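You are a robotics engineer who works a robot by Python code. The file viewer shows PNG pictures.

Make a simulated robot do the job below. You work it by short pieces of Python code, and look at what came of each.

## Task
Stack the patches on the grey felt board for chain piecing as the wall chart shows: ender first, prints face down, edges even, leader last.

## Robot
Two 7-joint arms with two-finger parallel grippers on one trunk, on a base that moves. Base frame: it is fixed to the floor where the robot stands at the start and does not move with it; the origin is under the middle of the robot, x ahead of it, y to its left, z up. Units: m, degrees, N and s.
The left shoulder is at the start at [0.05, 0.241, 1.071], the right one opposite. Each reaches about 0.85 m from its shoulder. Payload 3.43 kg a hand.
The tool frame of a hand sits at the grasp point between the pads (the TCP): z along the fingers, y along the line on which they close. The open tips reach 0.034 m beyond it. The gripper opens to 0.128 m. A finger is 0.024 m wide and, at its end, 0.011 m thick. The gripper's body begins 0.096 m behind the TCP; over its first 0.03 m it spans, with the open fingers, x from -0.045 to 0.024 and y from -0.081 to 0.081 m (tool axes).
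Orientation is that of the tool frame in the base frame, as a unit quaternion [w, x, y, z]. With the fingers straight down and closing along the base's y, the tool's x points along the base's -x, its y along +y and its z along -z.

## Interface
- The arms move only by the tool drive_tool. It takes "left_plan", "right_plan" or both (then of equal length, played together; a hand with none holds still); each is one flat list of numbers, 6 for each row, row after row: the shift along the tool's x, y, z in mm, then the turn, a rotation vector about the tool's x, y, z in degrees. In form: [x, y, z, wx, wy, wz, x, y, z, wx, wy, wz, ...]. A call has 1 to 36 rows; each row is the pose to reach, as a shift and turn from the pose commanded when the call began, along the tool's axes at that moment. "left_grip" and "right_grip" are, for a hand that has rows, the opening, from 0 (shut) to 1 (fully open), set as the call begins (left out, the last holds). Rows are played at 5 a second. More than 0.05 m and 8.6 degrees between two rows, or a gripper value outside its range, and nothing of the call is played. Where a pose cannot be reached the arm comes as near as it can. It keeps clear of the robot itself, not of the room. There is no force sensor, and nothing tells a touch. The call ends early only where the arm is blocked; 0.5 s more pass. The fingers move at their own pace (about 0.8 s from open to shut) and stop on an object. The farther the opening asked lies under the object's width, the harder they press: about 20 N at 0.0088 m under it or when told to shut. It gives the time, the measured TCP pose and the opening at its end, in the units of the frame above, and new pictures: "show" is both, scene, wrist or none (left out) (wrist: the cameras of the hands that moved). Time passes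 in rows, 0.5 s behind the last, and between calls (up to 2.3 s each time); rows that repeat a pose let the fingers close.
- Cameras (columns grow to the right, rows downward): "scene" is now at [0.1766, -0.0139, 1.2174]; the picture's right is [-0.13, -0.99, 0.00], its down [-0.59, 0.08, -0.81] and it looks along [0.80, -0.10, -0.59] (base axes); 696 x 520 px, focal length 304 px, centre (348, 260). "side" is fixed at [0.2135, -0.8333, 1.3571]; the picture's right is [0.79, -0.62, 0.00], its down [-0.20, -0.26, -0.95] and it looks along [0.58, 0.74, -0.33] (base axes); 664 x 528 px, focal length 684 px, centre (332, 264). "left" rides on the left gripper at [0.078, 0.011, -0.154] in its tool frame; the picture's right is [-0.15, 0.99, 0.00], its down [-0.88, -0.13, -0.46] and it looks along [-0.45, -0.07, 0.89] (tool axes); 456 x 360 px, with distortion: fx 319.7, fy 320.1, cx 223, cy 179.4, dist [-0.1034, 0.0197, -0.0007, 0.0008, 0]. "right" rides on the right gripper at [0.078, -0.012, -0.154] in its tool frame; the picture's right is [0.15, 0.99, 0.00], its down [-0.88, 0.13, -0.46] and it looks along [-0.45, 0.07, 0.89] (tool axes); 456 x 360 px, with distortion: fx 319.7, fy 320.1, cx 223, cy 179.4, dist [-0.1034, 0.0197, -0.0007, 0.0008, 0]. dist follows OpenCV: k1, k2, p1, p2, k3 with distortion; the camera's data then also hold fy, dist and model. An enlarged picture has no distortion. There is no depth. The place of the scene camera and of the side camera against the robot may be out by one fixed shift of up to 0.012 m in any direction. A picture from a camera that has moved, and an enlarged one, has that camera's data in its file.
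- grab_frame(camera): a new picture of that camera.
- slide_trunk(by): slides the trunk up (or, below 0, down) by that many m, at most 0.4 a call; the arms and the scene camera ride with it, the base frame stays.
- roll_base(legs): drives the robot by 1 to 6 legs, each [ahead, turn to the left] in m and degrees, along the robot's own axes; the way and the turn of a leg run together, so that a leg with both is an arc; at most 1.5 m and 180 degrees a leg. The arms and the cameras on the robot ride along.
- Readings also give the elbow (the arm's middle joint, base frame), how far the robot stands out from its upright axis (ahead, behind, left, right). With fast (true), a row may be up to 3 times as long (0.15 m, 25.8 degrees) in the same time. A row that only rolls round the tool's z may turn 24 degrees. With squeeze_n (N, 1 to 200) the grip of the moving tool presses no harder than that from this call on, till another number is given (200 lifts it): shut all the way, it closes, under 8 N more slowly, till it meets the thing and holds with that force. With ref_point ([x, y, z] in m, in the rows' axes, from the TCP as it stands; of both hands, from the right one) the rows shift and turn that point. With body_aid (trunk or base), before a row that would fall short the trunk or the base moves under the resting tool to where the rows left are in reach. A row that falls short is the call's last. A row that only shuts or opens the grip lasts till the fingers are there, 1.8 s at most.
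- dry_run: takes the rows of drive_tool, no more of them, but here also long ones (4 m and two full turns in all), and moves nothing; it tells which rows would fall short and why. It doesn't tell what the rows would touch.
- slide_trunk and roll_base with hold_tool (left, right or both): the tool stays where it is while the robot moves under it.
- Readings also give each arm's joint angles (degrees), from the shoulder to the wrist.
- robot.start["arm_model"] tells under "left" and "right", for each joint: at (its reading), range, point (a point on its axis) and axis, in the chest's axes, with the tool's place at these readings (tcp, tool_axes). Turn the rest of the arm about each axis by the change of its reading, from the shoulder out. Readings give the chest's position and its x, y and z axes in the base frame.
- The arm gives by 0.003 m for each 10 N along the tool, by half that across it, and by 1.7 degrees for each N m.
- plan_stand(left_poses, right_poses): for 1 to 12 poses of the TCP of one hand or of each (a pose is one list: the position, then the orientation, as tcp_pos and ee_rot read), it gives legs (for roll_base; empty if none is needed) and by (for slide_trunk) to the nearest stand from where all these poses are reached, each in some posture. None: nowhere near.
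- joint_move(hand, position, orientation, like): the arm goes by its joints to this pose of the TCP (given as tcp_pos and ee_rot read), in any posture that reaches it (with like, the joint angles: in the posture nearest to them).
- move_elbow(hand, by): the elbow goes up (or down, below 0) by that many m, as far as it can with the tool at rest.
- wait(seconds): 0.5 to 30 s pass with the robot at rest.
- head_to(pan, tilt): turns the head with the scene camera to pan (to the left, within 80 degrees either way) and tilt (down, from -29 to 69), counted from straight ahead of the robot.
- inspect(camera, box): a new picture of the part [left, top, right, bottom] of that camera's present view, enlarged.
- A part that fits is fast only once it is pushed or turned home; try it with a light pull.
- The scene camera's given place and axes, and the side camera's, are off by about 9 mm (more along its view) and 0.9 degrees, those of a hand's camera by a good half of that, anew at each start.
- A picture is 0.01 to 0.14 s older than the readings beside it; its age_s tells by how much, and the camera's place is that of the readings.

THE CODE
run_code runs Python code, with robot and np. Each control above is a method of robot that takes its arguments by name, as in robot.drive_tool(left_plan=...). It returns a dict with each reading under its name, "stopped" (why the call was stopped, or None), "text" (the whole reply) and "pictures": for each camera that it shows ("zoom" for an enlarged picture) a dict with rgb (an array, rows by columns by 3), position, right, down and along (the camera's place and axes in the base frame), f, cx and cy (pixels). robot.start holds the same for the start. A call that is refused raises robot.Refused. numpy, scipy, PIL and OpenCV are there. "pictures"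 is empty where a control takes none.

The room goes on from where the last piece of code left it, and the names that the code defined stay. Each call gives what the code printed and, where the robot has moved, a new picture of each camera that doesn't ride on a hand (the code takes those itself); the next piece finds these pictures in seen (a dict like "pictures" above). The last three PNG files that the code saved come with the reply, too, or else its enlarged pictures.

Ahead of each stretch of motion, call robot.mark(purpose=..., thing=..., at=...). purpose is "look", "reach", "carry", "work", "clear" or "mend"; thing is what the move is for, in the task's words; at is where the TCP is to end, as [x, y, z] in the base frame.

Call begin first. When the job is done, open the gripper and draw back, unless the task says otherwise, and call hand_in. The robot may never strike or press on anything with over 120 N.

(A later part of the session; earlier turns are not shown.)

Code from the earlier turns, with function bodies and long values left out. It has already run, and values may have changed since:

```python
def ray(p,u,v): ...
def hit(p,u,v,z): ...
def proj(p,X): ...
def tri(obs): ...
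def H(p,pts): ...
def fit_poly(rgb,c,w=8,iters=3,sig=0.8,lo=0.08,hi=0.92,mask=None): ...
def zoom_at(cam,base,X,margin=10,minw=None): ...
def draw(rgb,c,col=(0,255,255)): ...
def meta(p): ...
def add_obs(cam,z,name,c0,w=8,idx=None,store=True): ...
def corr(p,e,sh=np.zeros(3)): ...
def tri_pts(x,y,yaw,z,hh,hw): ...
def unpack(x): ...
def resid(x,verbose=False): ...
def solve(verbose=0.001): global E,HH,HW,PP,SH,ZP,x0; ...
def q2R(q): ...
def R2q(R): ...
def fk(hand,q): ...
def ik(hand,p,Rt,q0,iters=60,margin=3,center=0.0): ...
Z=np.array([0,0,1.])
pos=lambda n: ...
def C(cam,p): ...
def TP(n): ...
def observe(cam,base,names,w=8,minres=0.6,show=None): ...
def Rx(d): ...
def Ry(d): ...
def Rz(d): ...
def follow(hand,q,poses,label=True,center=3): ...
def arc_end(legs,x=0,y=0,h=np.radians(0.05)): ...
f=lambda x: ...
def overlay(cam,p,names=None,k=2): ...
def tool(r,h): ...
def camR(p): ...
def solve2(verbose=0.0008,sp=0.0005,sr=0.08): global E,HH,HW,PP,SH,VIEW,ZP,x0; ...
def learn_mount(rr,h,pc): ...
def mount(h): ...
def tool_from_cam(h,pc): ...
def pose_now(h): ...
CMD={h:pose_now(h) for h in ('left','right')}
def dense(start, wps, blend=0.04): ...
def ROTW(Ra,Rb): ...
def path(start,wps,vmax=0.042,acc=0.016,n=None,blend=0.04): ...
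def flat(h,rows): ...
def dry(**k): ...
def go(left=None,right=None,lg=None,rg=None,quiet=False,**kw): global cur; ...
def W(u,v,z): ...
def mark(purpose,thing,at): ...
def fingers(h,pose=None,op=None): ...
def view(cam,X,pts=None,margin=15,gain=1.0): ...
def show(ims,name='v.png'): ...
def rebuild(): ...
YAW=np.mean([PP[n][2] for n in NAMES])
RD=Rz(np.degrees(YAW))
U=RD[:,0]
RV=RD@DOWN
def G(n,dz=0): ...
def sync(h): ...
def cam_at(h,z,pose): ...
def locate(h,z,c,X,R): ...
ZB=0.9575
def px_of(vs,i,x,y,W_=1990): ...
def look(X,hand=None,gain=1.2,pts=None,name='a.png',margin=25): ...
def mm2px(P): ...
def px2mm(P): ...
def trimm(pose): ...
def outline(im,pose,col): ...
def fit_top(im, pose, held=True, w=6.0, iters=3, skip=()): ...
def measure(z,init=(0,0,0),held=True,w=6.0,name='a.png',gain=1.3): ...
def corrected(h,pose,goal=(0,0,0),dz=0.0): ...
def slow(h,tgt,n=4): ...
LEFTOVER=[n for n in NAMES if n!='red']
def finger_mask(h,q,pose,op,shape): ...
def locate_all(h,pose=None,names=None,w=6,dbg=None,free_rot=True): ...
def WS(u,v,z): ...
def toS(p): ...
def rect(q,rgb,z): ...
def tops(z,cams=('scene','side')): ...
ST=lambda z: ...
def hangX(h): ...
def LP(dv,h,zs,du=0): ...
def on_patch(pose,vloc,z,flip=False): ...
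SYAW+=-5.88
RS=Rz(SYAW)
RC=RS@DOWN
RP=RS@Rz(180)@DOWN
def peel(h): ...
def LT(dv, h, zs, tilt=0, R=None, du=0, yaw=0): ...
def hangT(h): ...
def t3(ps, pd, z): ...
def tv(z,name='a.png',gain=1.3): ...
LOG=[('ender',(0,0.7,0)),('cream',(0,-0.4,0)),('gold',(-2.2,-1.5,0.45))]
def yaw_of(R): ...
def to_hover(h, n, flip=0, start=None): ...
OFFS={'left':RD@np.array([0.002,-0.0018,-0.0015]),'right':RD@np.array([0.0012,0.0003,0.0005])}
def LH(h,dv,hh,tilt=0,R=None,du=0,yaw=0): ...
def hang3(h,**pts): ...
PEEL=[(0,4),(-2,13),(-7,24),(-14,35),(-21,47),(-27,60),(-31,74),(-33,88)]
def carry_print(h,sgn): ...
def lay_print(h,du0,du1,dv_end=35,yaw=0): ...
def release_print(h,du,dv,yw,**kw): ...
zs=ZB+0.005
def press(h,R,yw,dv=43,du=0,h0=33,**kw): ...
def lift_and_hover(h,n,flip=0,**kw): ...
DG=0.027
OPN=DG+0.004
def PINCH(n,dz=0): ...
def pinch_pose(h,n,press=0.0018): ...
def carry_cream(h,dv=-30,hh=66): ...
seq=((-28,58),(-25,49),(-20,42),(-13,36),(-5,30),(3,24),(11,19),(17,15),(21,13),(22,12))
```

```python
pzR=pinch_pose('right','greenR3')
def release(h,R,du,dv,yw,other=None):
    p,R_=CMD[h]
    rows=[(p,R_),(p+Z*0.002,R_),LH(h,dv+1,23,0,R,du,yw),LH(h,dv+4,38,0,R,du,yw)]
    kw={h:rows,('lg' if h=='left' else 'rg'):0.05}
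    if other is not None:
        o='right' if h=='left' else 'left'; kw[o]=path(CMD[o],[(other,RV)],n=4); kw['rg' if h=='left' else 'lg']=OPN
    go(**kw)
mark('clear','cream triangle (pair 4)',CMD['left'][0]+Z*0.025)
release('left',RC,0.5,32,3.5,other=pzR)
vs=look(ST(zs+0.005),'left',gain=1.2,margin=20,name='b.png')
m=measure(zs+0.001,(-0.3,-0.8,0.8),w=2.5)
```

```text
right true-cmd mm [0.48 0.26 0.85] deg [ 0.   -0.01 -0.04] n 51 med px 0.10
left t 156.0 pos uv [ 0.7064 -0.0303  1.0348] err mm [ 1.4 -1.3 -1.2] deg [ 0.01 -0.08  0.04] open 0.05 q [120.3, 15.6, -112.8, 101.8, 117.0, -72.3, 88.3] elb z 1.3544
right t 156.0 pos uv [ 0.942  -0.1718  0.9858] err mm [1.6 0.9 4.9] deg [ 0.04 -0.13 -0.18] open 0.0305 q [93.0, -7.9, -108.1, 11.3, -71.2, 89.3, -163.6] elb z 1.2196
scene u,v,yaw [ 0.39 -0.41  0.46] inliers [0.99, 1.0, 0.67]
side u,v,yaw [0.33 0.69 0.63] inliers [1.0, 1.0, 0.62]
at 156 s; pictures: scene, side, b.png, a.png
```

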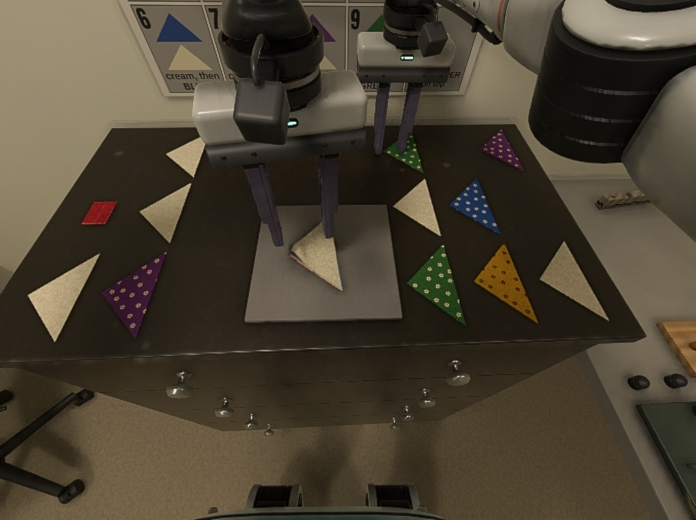

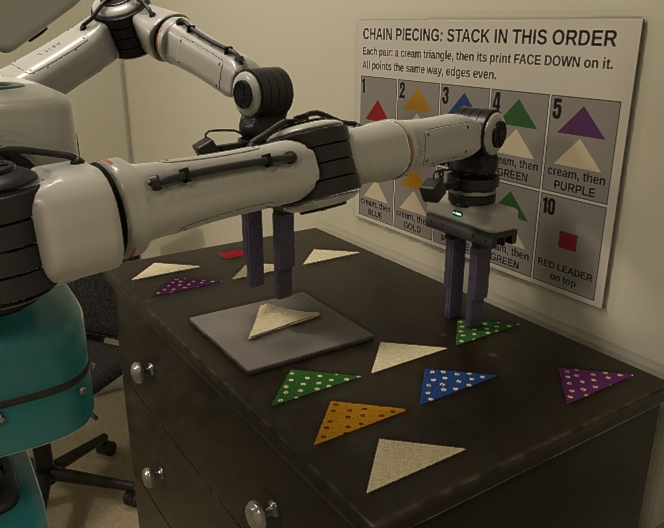

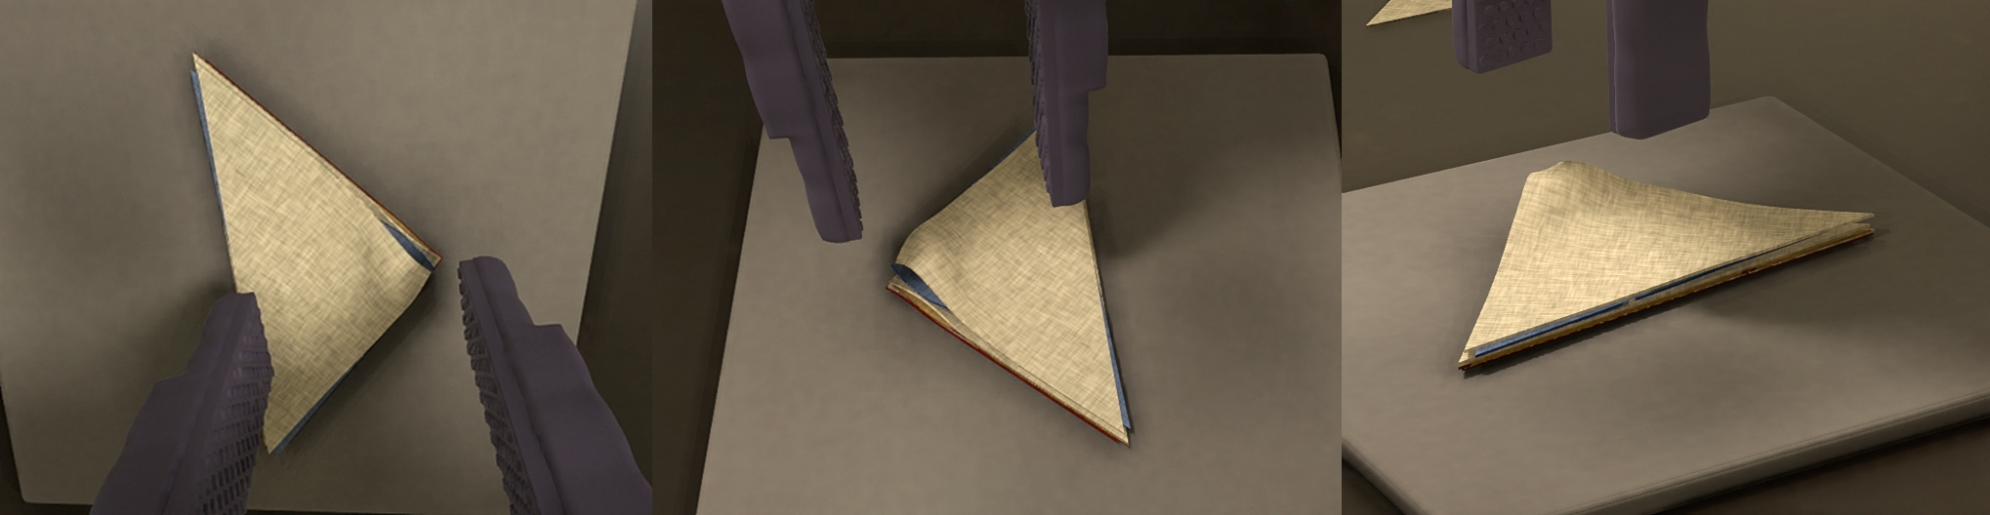

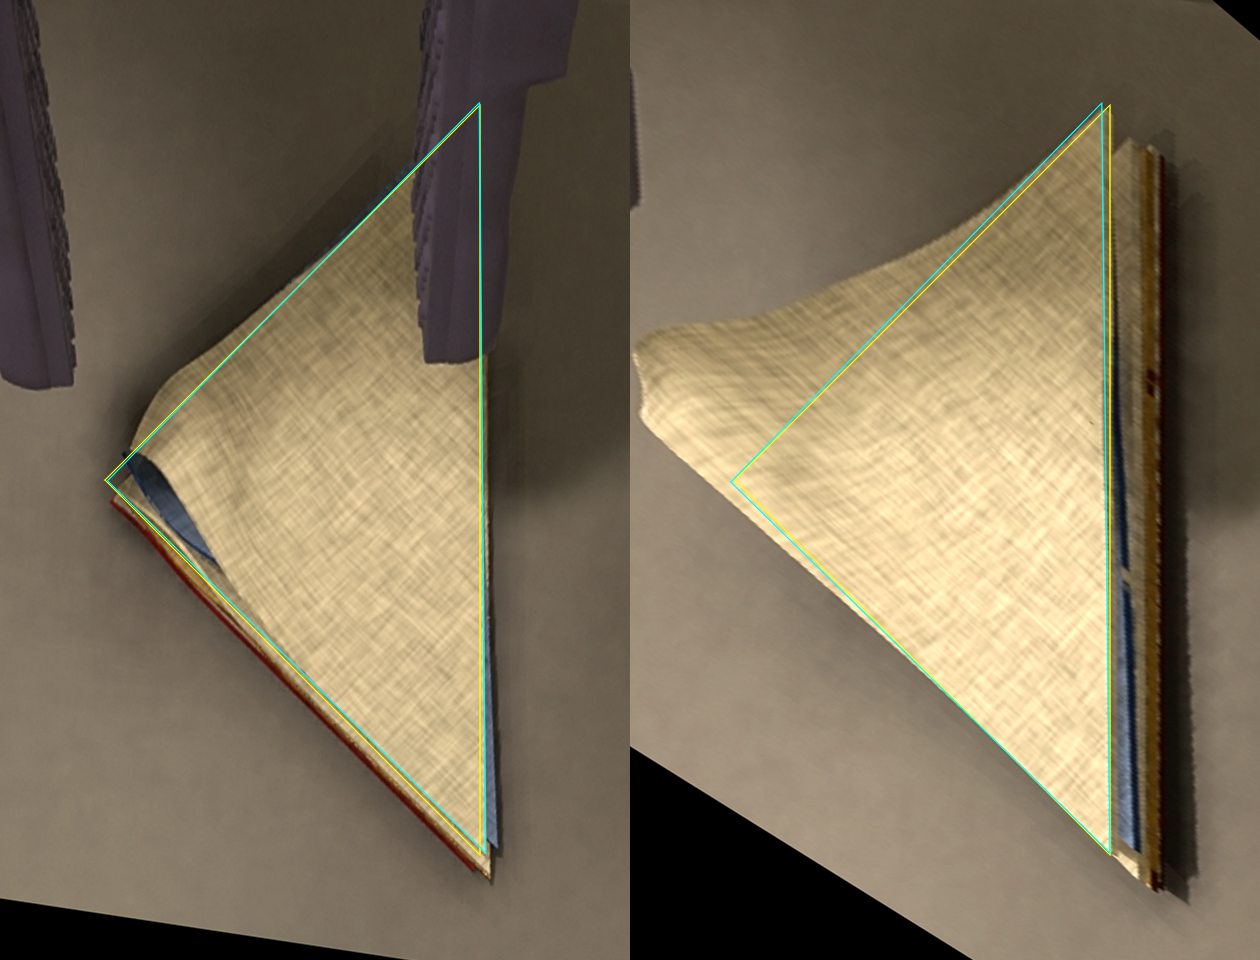

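```python
LOG.append(('cream',(0.2,-0.3,0.5))); zs=ZB+0.006
rl=to_hover('left','cL2'); d=dry(left=rl)
mark('reach','green print (pair 4)',pzR)
go(left=rl,right=[(pzR,RV)],lg=OPN,rg=0.0); LEFTOVER.remove('greenR3')
def carry_print(h,dv=-22,hh=64,tilt=15):
    sgn=-1; rows=peel(h)[:-1]; e=rows[-1]; dy=SYAW-np.degrees(YAW)+180*sgn
    end=LH(h,dv,hh,tilt,RP); far=(e[0]@RD)[0]>0.88; zc=zs+0.034+(0.085 if h=='left' else 0.075)
    m1=e[0]-U*(0.07 if far else 0.0)+(end[0]-e[0])*(0 if far else 0.08); m1[2]=zc
    m3=LH(h,dv-(2 if h=='left' else 10),82 if h=='left' else 72,tilt*0.85,RP,yaw=-sgn*16); m2=(m1+m3[0])/2; m2[2]=zc
    return rows+path(e,[(m1,Rz(sgn*14)@RV,0.04),(m2,RS@Rx(-tilt*0.35)@RS.T@Rz(dy/2)@RV,0.04),(m3[0],m3[1],0.04),end],vmax=0.047,acc=0.025)
rows=carry_print('right'); print(len(rows)); d=dry(right=rows)
if 'every row' in d['text']:
    mark('carry','green print (pair 4)',LH('right',32,12,0,RP)[0])
    go(right=rows)
    vs=look(hangT('right'),'right',margin=10,name='a.png',gain=1.4)
```

```text
every row is in reach
left t 158.3 pos uv [0.8017 0.2164 0.9944] err mm [ 0.6 -0.8  0.9] deg [-0.11  0.07  0.41] open 0.0313 q [116.0, 47.6, -122.0, 95.0, 106.7, -76.9, 43.3] elb z 1.2942
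right t 158.3 pos uv [ 0.942  -0.1727  0.9859] err mm [ 1.6 -0.   5. ] deg [-0.07 -0.29 -0.24] open 0.0014 q [93.7, -6.7, -108.1, 13.9, -71.2, 89.0, -162.2] elb z 1.2185
30
every row is in reach
right t 164.8 pos uv [ 0.7126 -0.0794  1.0604] err mm [1.8 0.7 0.5] deg [ 0.15 -0.28 -0.07] open 0.0014 q [136.9, -5.9, -128.7, 90.3, -43.2, 72.8, 57.8] elb z 1.4216
at 165 s; pictures: scene, side, a.png
```

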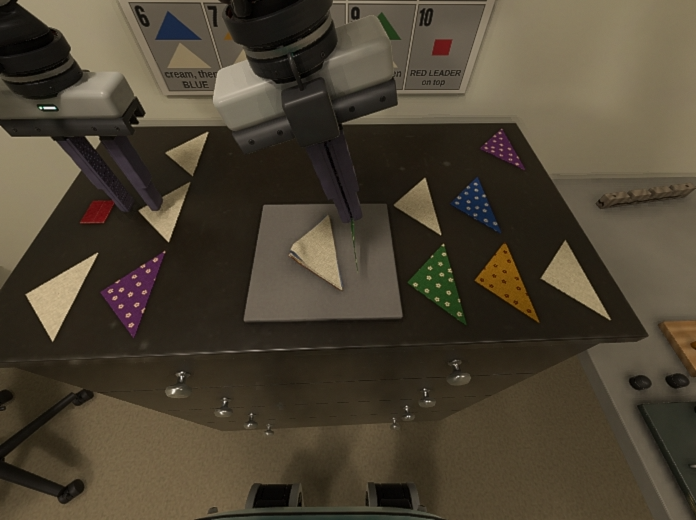

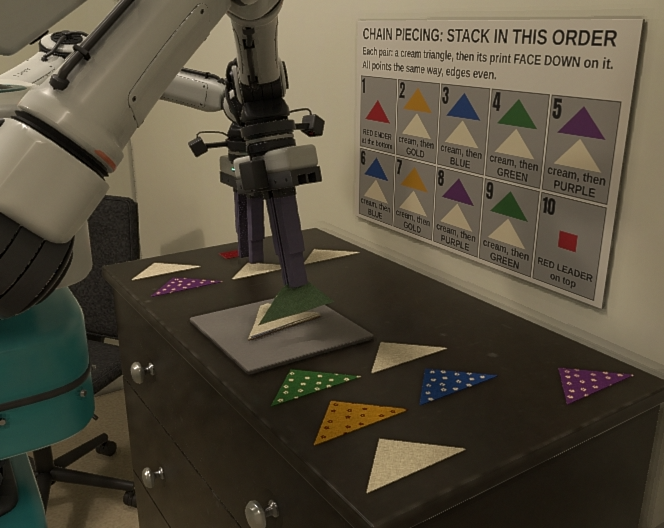

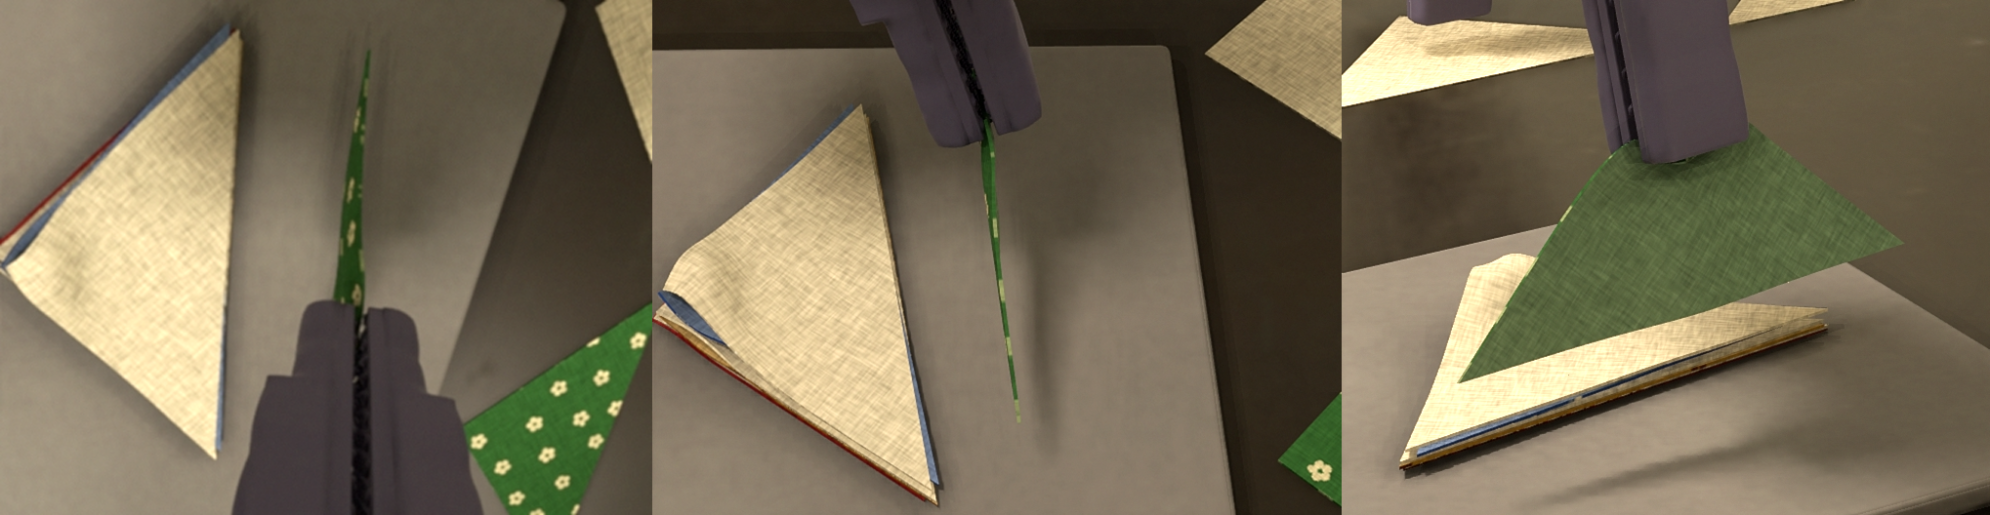

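```python
hang3('right',near={'s':(1019,422),'d':(1458,382)},far={'d':(1904,243),'h':(369,48)})
```

```text
near [-61.    1.  -40.4] dist 73 res [0.1 0.1]
far [ 62.6  -5.1 -38. ] dist 73 res [0.1 0.1]
at 165 s; pictures: none, as the robot has not moved
```

```python
def lay(h,R,du,y0,y1,tilt=0,dL=0,start=0):
    seq=((-17,56),(-12,45),(-8,36),(-3,30),(4,26),(11,21.5),(17,17),(22,13.5),(24,12))[start:]; n=len(seq)-1
    return [LH(h,dv+dL*max(0,dv+8)/32,hh+dL*min(1,(hh-12)/24),tilt*(1-i/n),R,du,y0+(y1-y0)*max(0,i-2)/(n-2)) for i,(dv,hh) in enumerate(seq)]
rows=lay('right',RP,-0.8,2.8,-0.5,tilt=15); d=dry(right=rows)
go(right=rows)
tv(zs+0.001,gain=1.6)
```

```text
every row is in reach
right t 167.2 pos uv [ 0.7059 -0.0429  1.0095] err mm [0.  0.3 0.5] deg [-0.04 -0.25  0.06] open 0.0014 q [130.2, -1.3, -128.1, 95.3, -44.9, 57.3, 60.0] elb z 1.3953
at 167 s; pictures: scene, side, a.png
```

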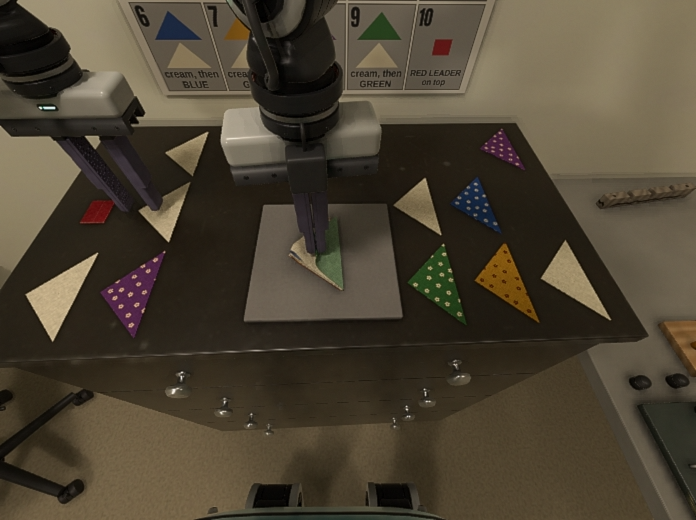

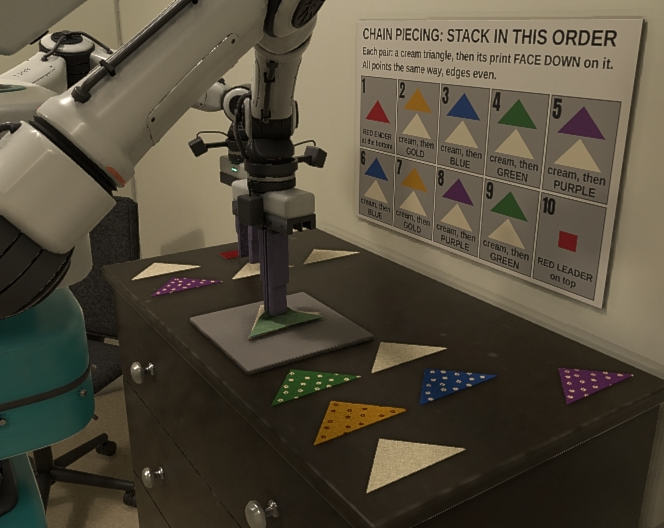

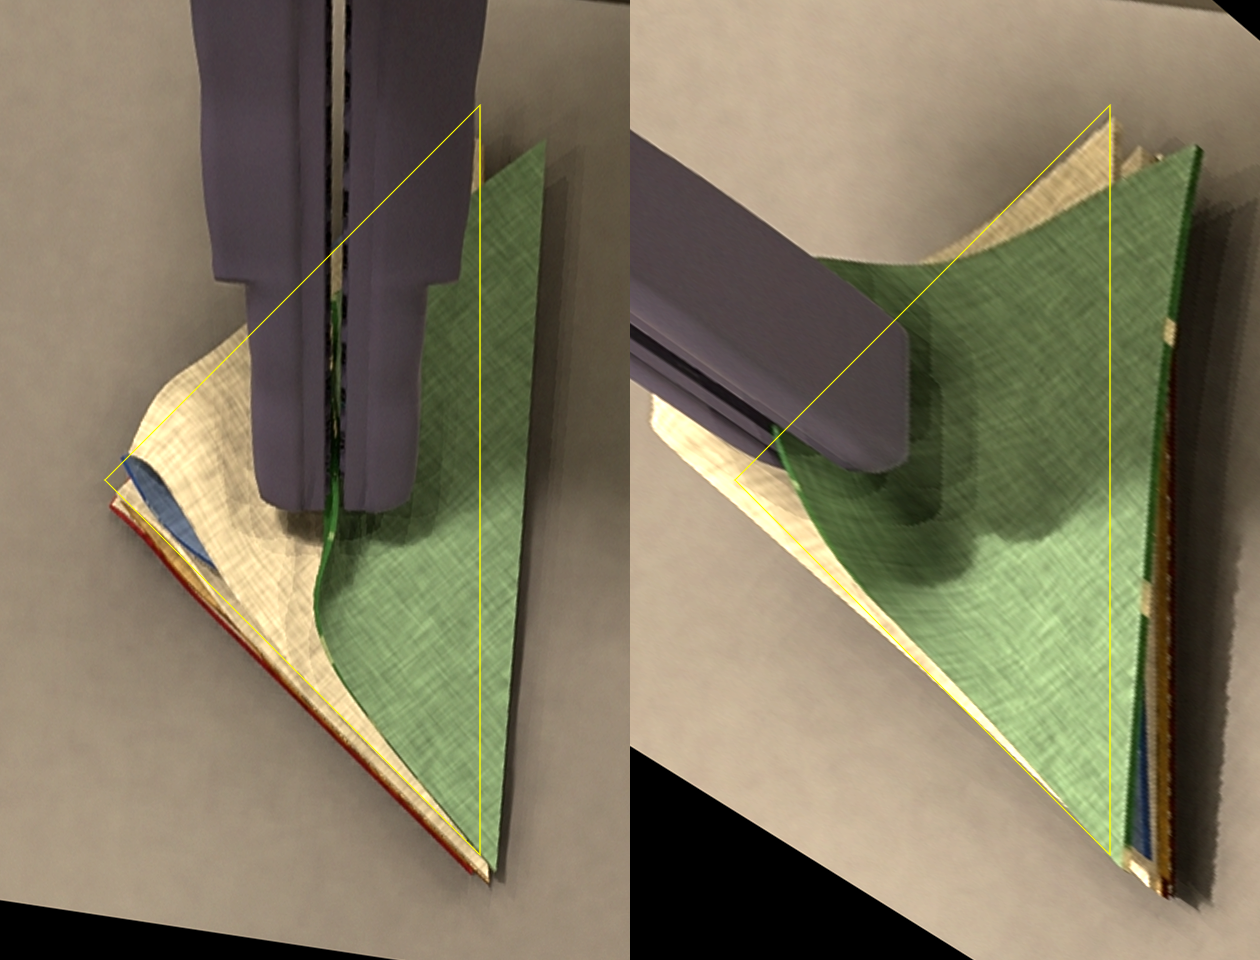

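```python
go(right=path(CMD['right'],[LH('right',30.3,12,0,RP,0,6)],n=4))
tv(zs+0.001,gain=1.6)
```

```text
right t 168.4 pos uv [ 0.7072 -0.0374  1.0093] err mm [ 1.3 -0.6  0.3] deg [ 0.18 -0.08 -0.07] open 0.0014 q [128.9, -1.2, -126.7, 94.7, -46.4, 58.0, 54.8] elb z 1.3912
at 168 s; pictures: scene, side, a.png
```

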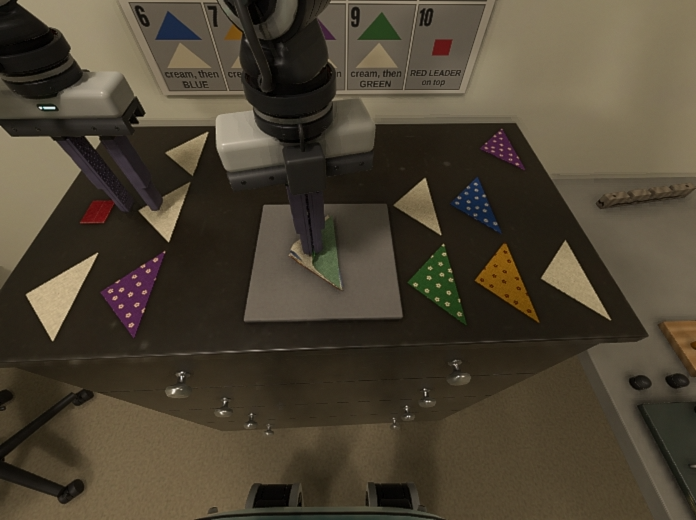

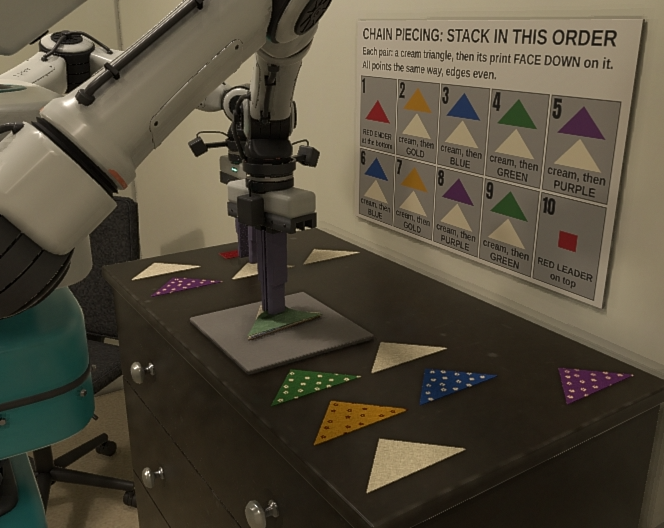

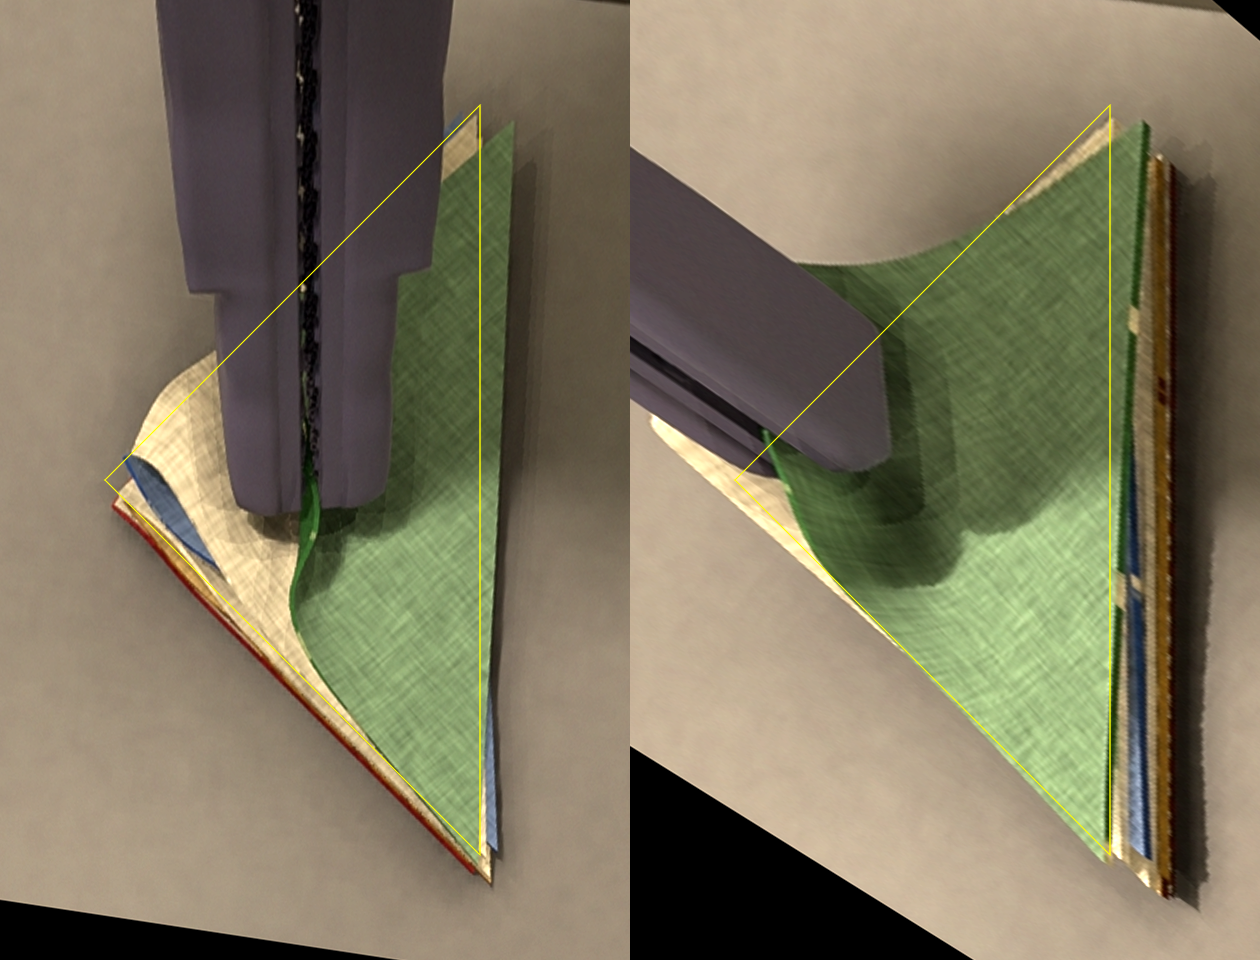

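```python
go(right=path(CMD['right'],[LH('right',33.2,12,0,RP,-1.0,12)],n=3))
tv(zs+0.001,gain=1.6)
```

```text
right t 169.5 pos uv [ 0.7067 -0.0334  1.0092] err mm [2.1 0.6 0.2] deg [ 0.2  -0.19  0.12] open 0.0014 q [128.1, -1.1, -125.4, 94.3, -47.6, 59.0, 49.9] elb z 1.3879
at 169 s; pictures: scene, side, a.png
```

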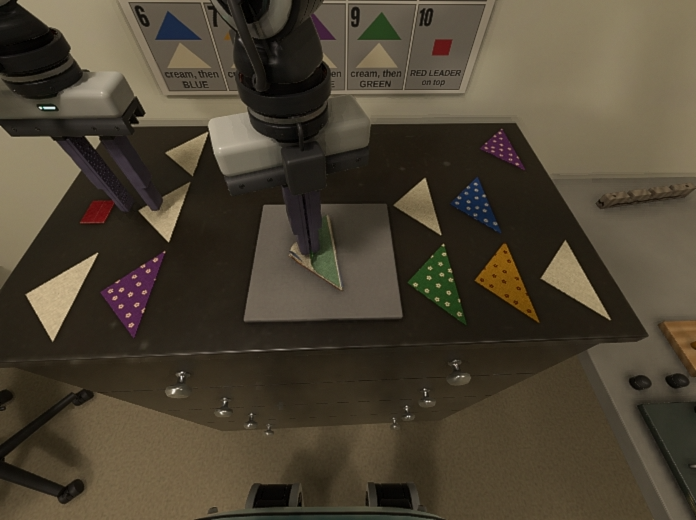

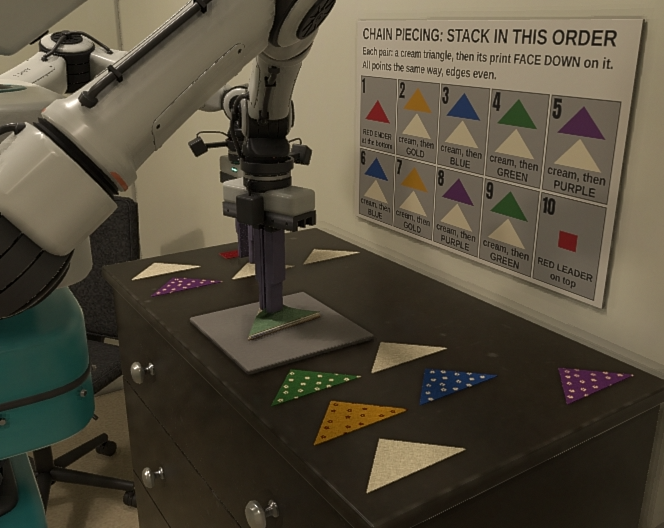

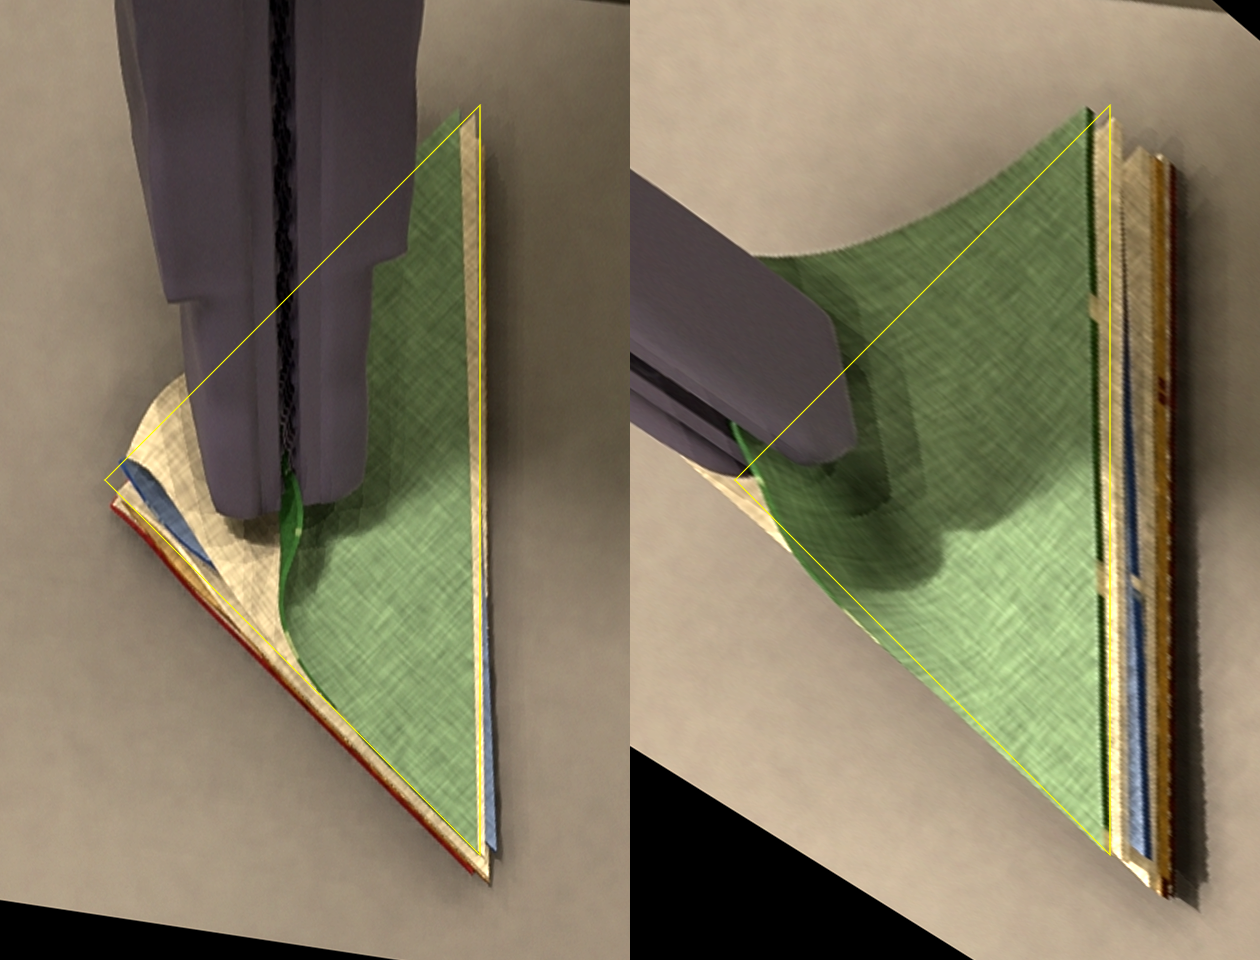

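```python
pzL=pinch_pose('left','cL2')
mark('clear','green print (pair 4)',CMD['right'][0]+Z*0.025)
release('right',RP,-1,33.2,10,other=pzL)
vs=look(ST(zs+0.005),'right',gain=1.4,margin=20,name='b.png')
m=measure(zs+0.001,(0,1.5,1),w=2.5,gain=1.5)
```

```text
left true-cmd mm [ 1.59  0.08 -0.42] deg [-0.   -0.01 -0.02] n 56 med px 0.06
left t 170.9 pos uv [0.7995 0.2155 0.9847] err mm [-0.  -1.7  2.6] deg [-0.26 -0.09  0.09] open 0.0311 q [114.9, 48.0, -122.0, 95.7, 105.7, -75.7, 43.5] elb z 1.2872
right t 170.9 pos uv [ 0.7044 -0.0291  1.0349] err mm [ 0.3  1.  -0.1] deg [ 0.2  -0.25  0.01] open 0.0504 q [130.3, -0.9, -123.5, 93.0, -45.5, 62.3, 51.1] elb z 1.395
scene u,v,yaw [1.2  1.47 1.42] inliers [1.0, 0.83, 0.59]
side u,v,yaw [0.62 2.46 1.53] inliers [0.98, 1.0, 0.0]
at 171 s; pictures: scene, side, b.png, a.png
```

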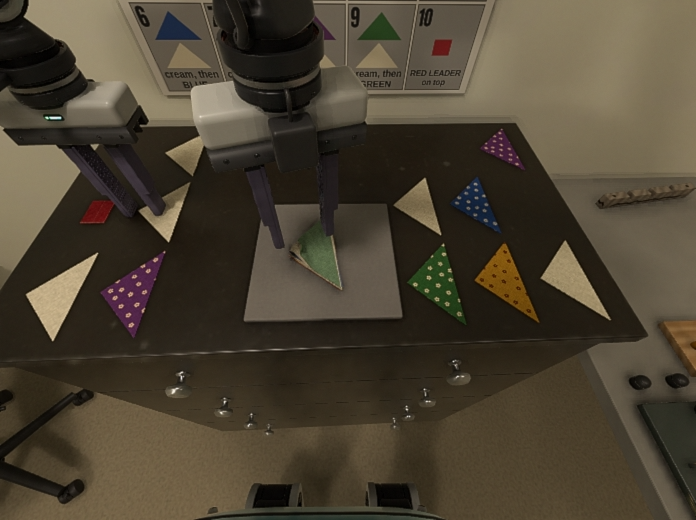

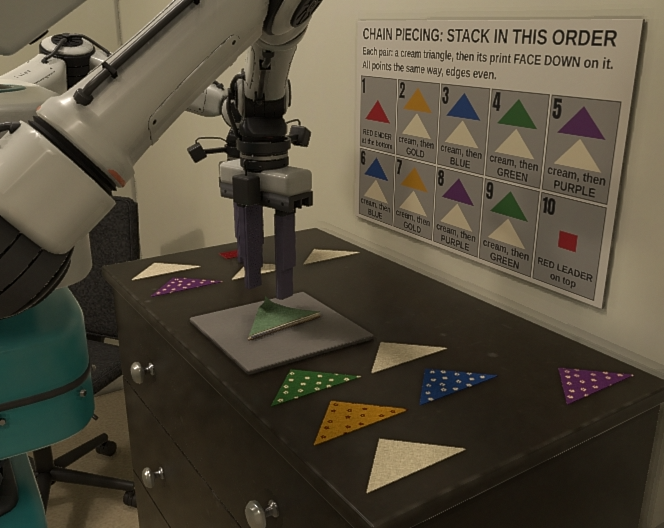

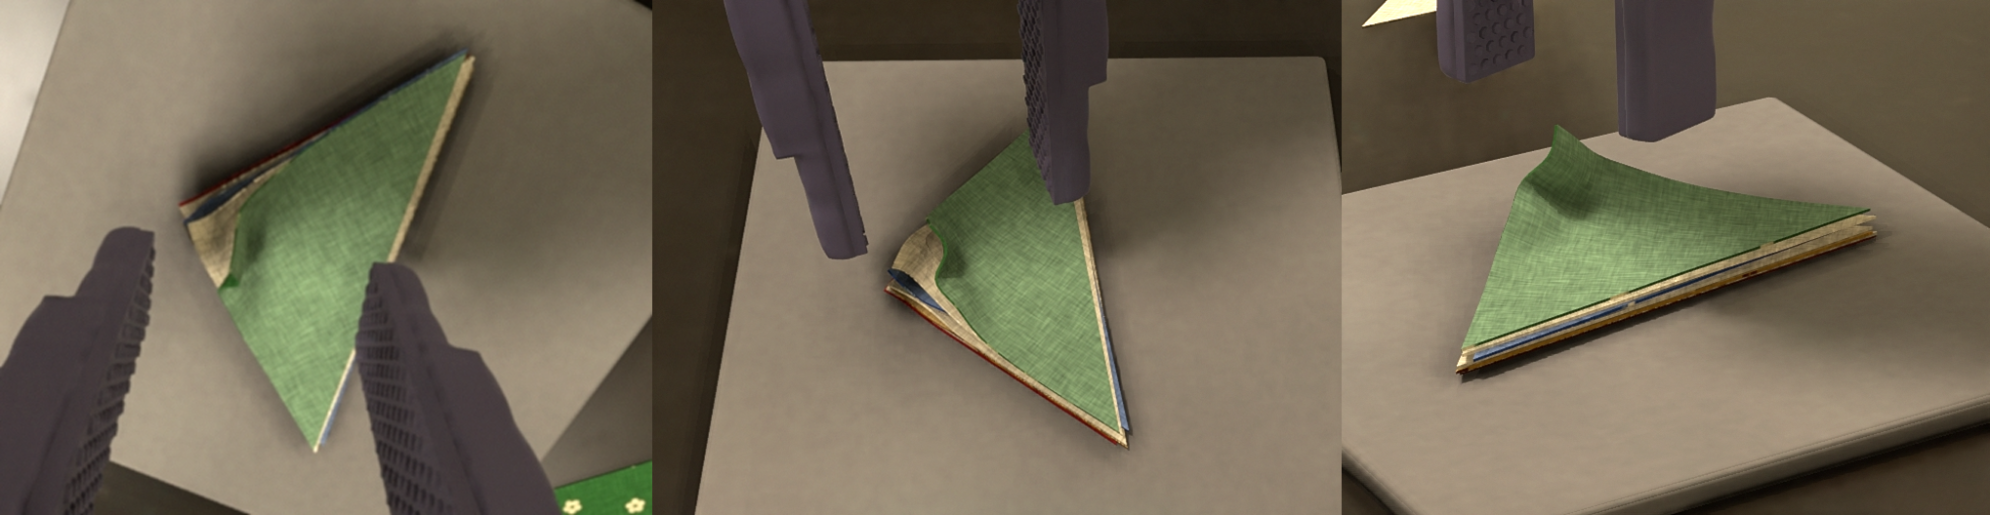

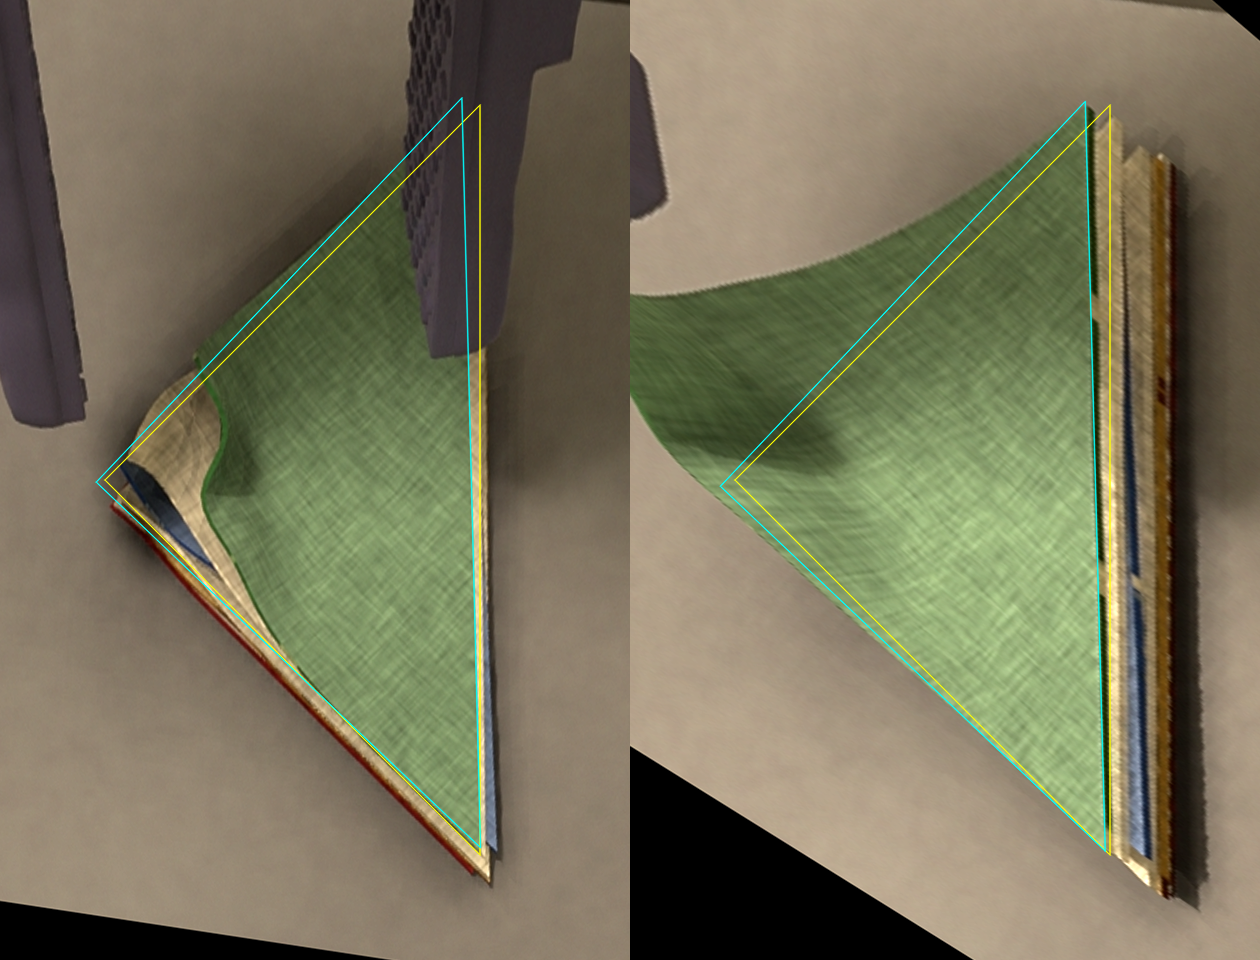

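```python
import inspect as _i
print(OFFS,PEEL,SYAW,np.degrees(YAW),DG,OPN)
zs=ZB+0.007; LOG.append(('green',(0.8,1.7,1.4)))
tv(zs,'b.png'); vs=look(ST(zs),'right')
```

```text
{'left': array([ 0.00184022, -0.00196306, -0.0015    ]), 'right': array([0.00122111, 0.0001972 , 0.0005    ])} [(0, 4), (-2, 13), (-7, 24), (-14, 35), (-21, 47), (-27, 60), (-31, 74), (-33, 88)] 1.5773030995830917 -4.862696900416909 0.027 0.031
at 171 s; pictures: b.png, a.png
```

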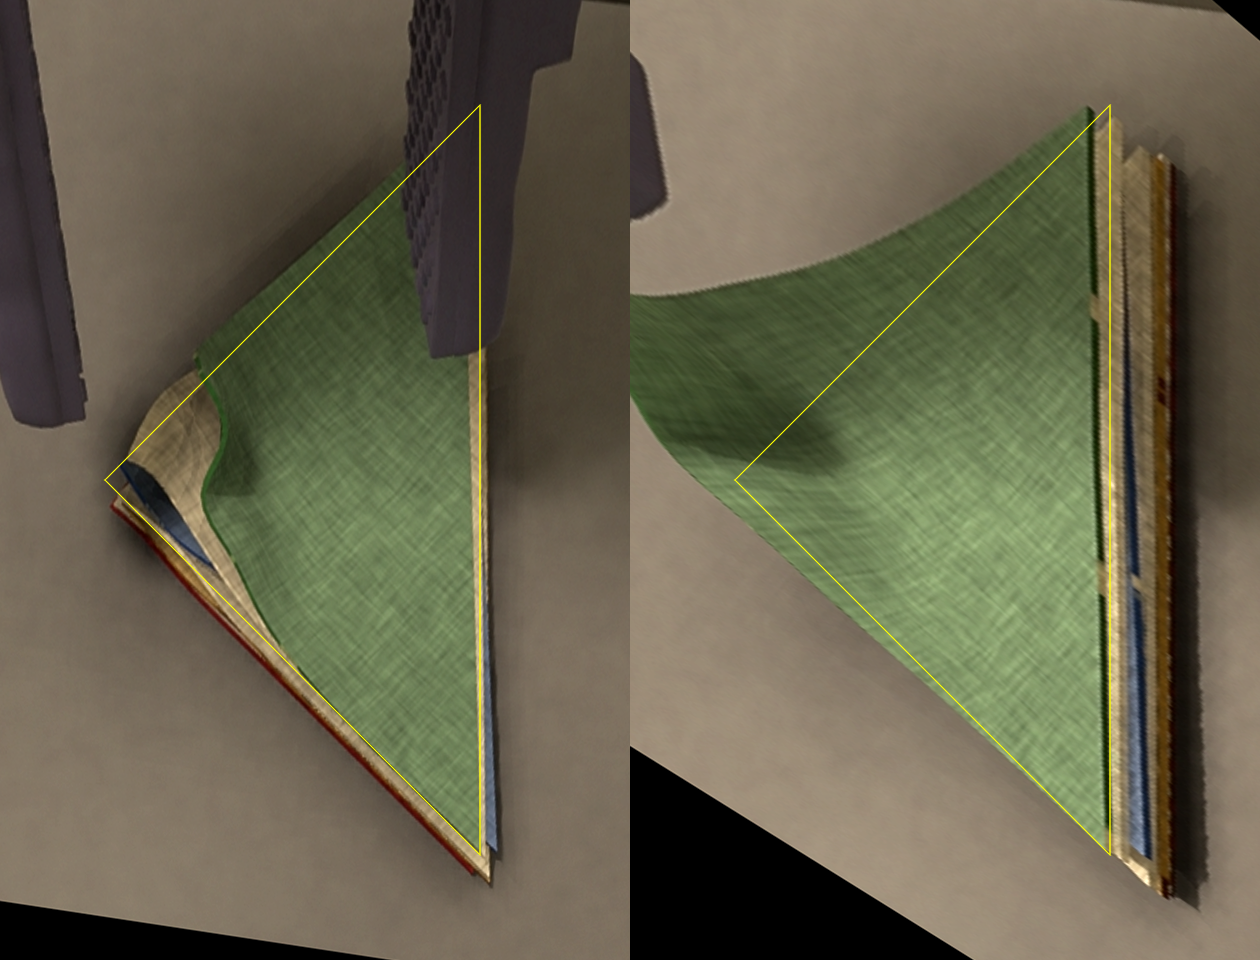

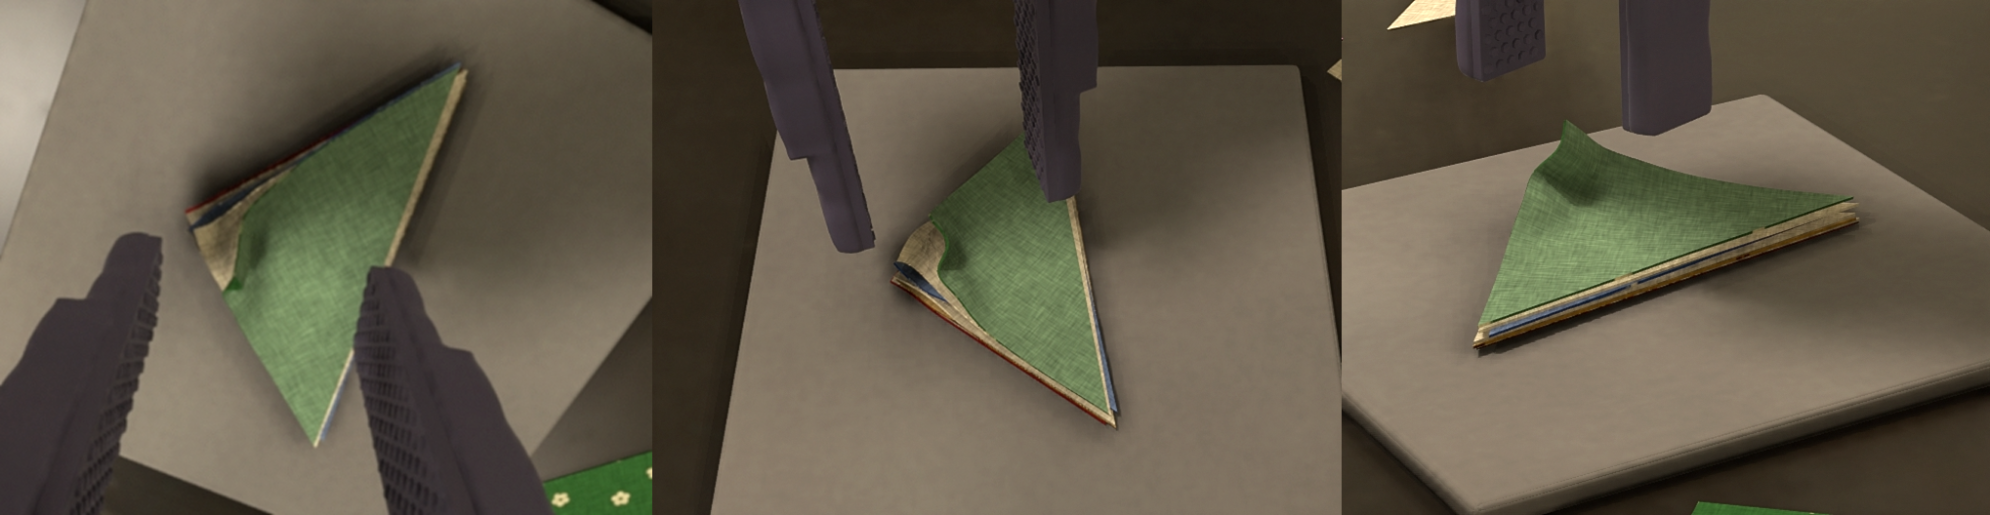

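```python
mark('work','green print: smooth its point flat',LH('right',44,-1,0,RP,0,4)[0])
rows=[LH('right',a,b,0,RP,0,y) for a,b,y in ((33,36,9),(30,34,8),(28.5,30,7),(29,24,6),(32,19,6),(36,15,6),(40,10.5,6),(42.5,6,6),(44,2,6),(44.3,-1.0,6))]
go(right=rows,left=[(pzL,RV)],rg=0.0,lg=0.0)
LEFTOVER.remove('cL2')
tv(zs,'b.png'); vs=look(ST(zs),'right')
```

```text
left t 173.2 pos uv [0.8012 0.2155 0.9861] err mm [ 1.7 -1.7  3.9] deg [ 0.01 -0.31 -0.02] open 0.0018 q [114.9, 47.7, -122.1, 95.8, 105.4, -75.6, 43.9] elb z 1.2891
right t 173.2 pos uv [ 0.7054 -0.0223  0.9992] err mm [1.1 0.6 2.2] deg [ 0.21 -0.36  0.18] open 0.0001 q [127.8, -4.2, -127.0, 93.1, -46.2, 56.8, 55.6] elb z 1.3834
at 173 s; pictures: scene, side, b.png, a.png
```

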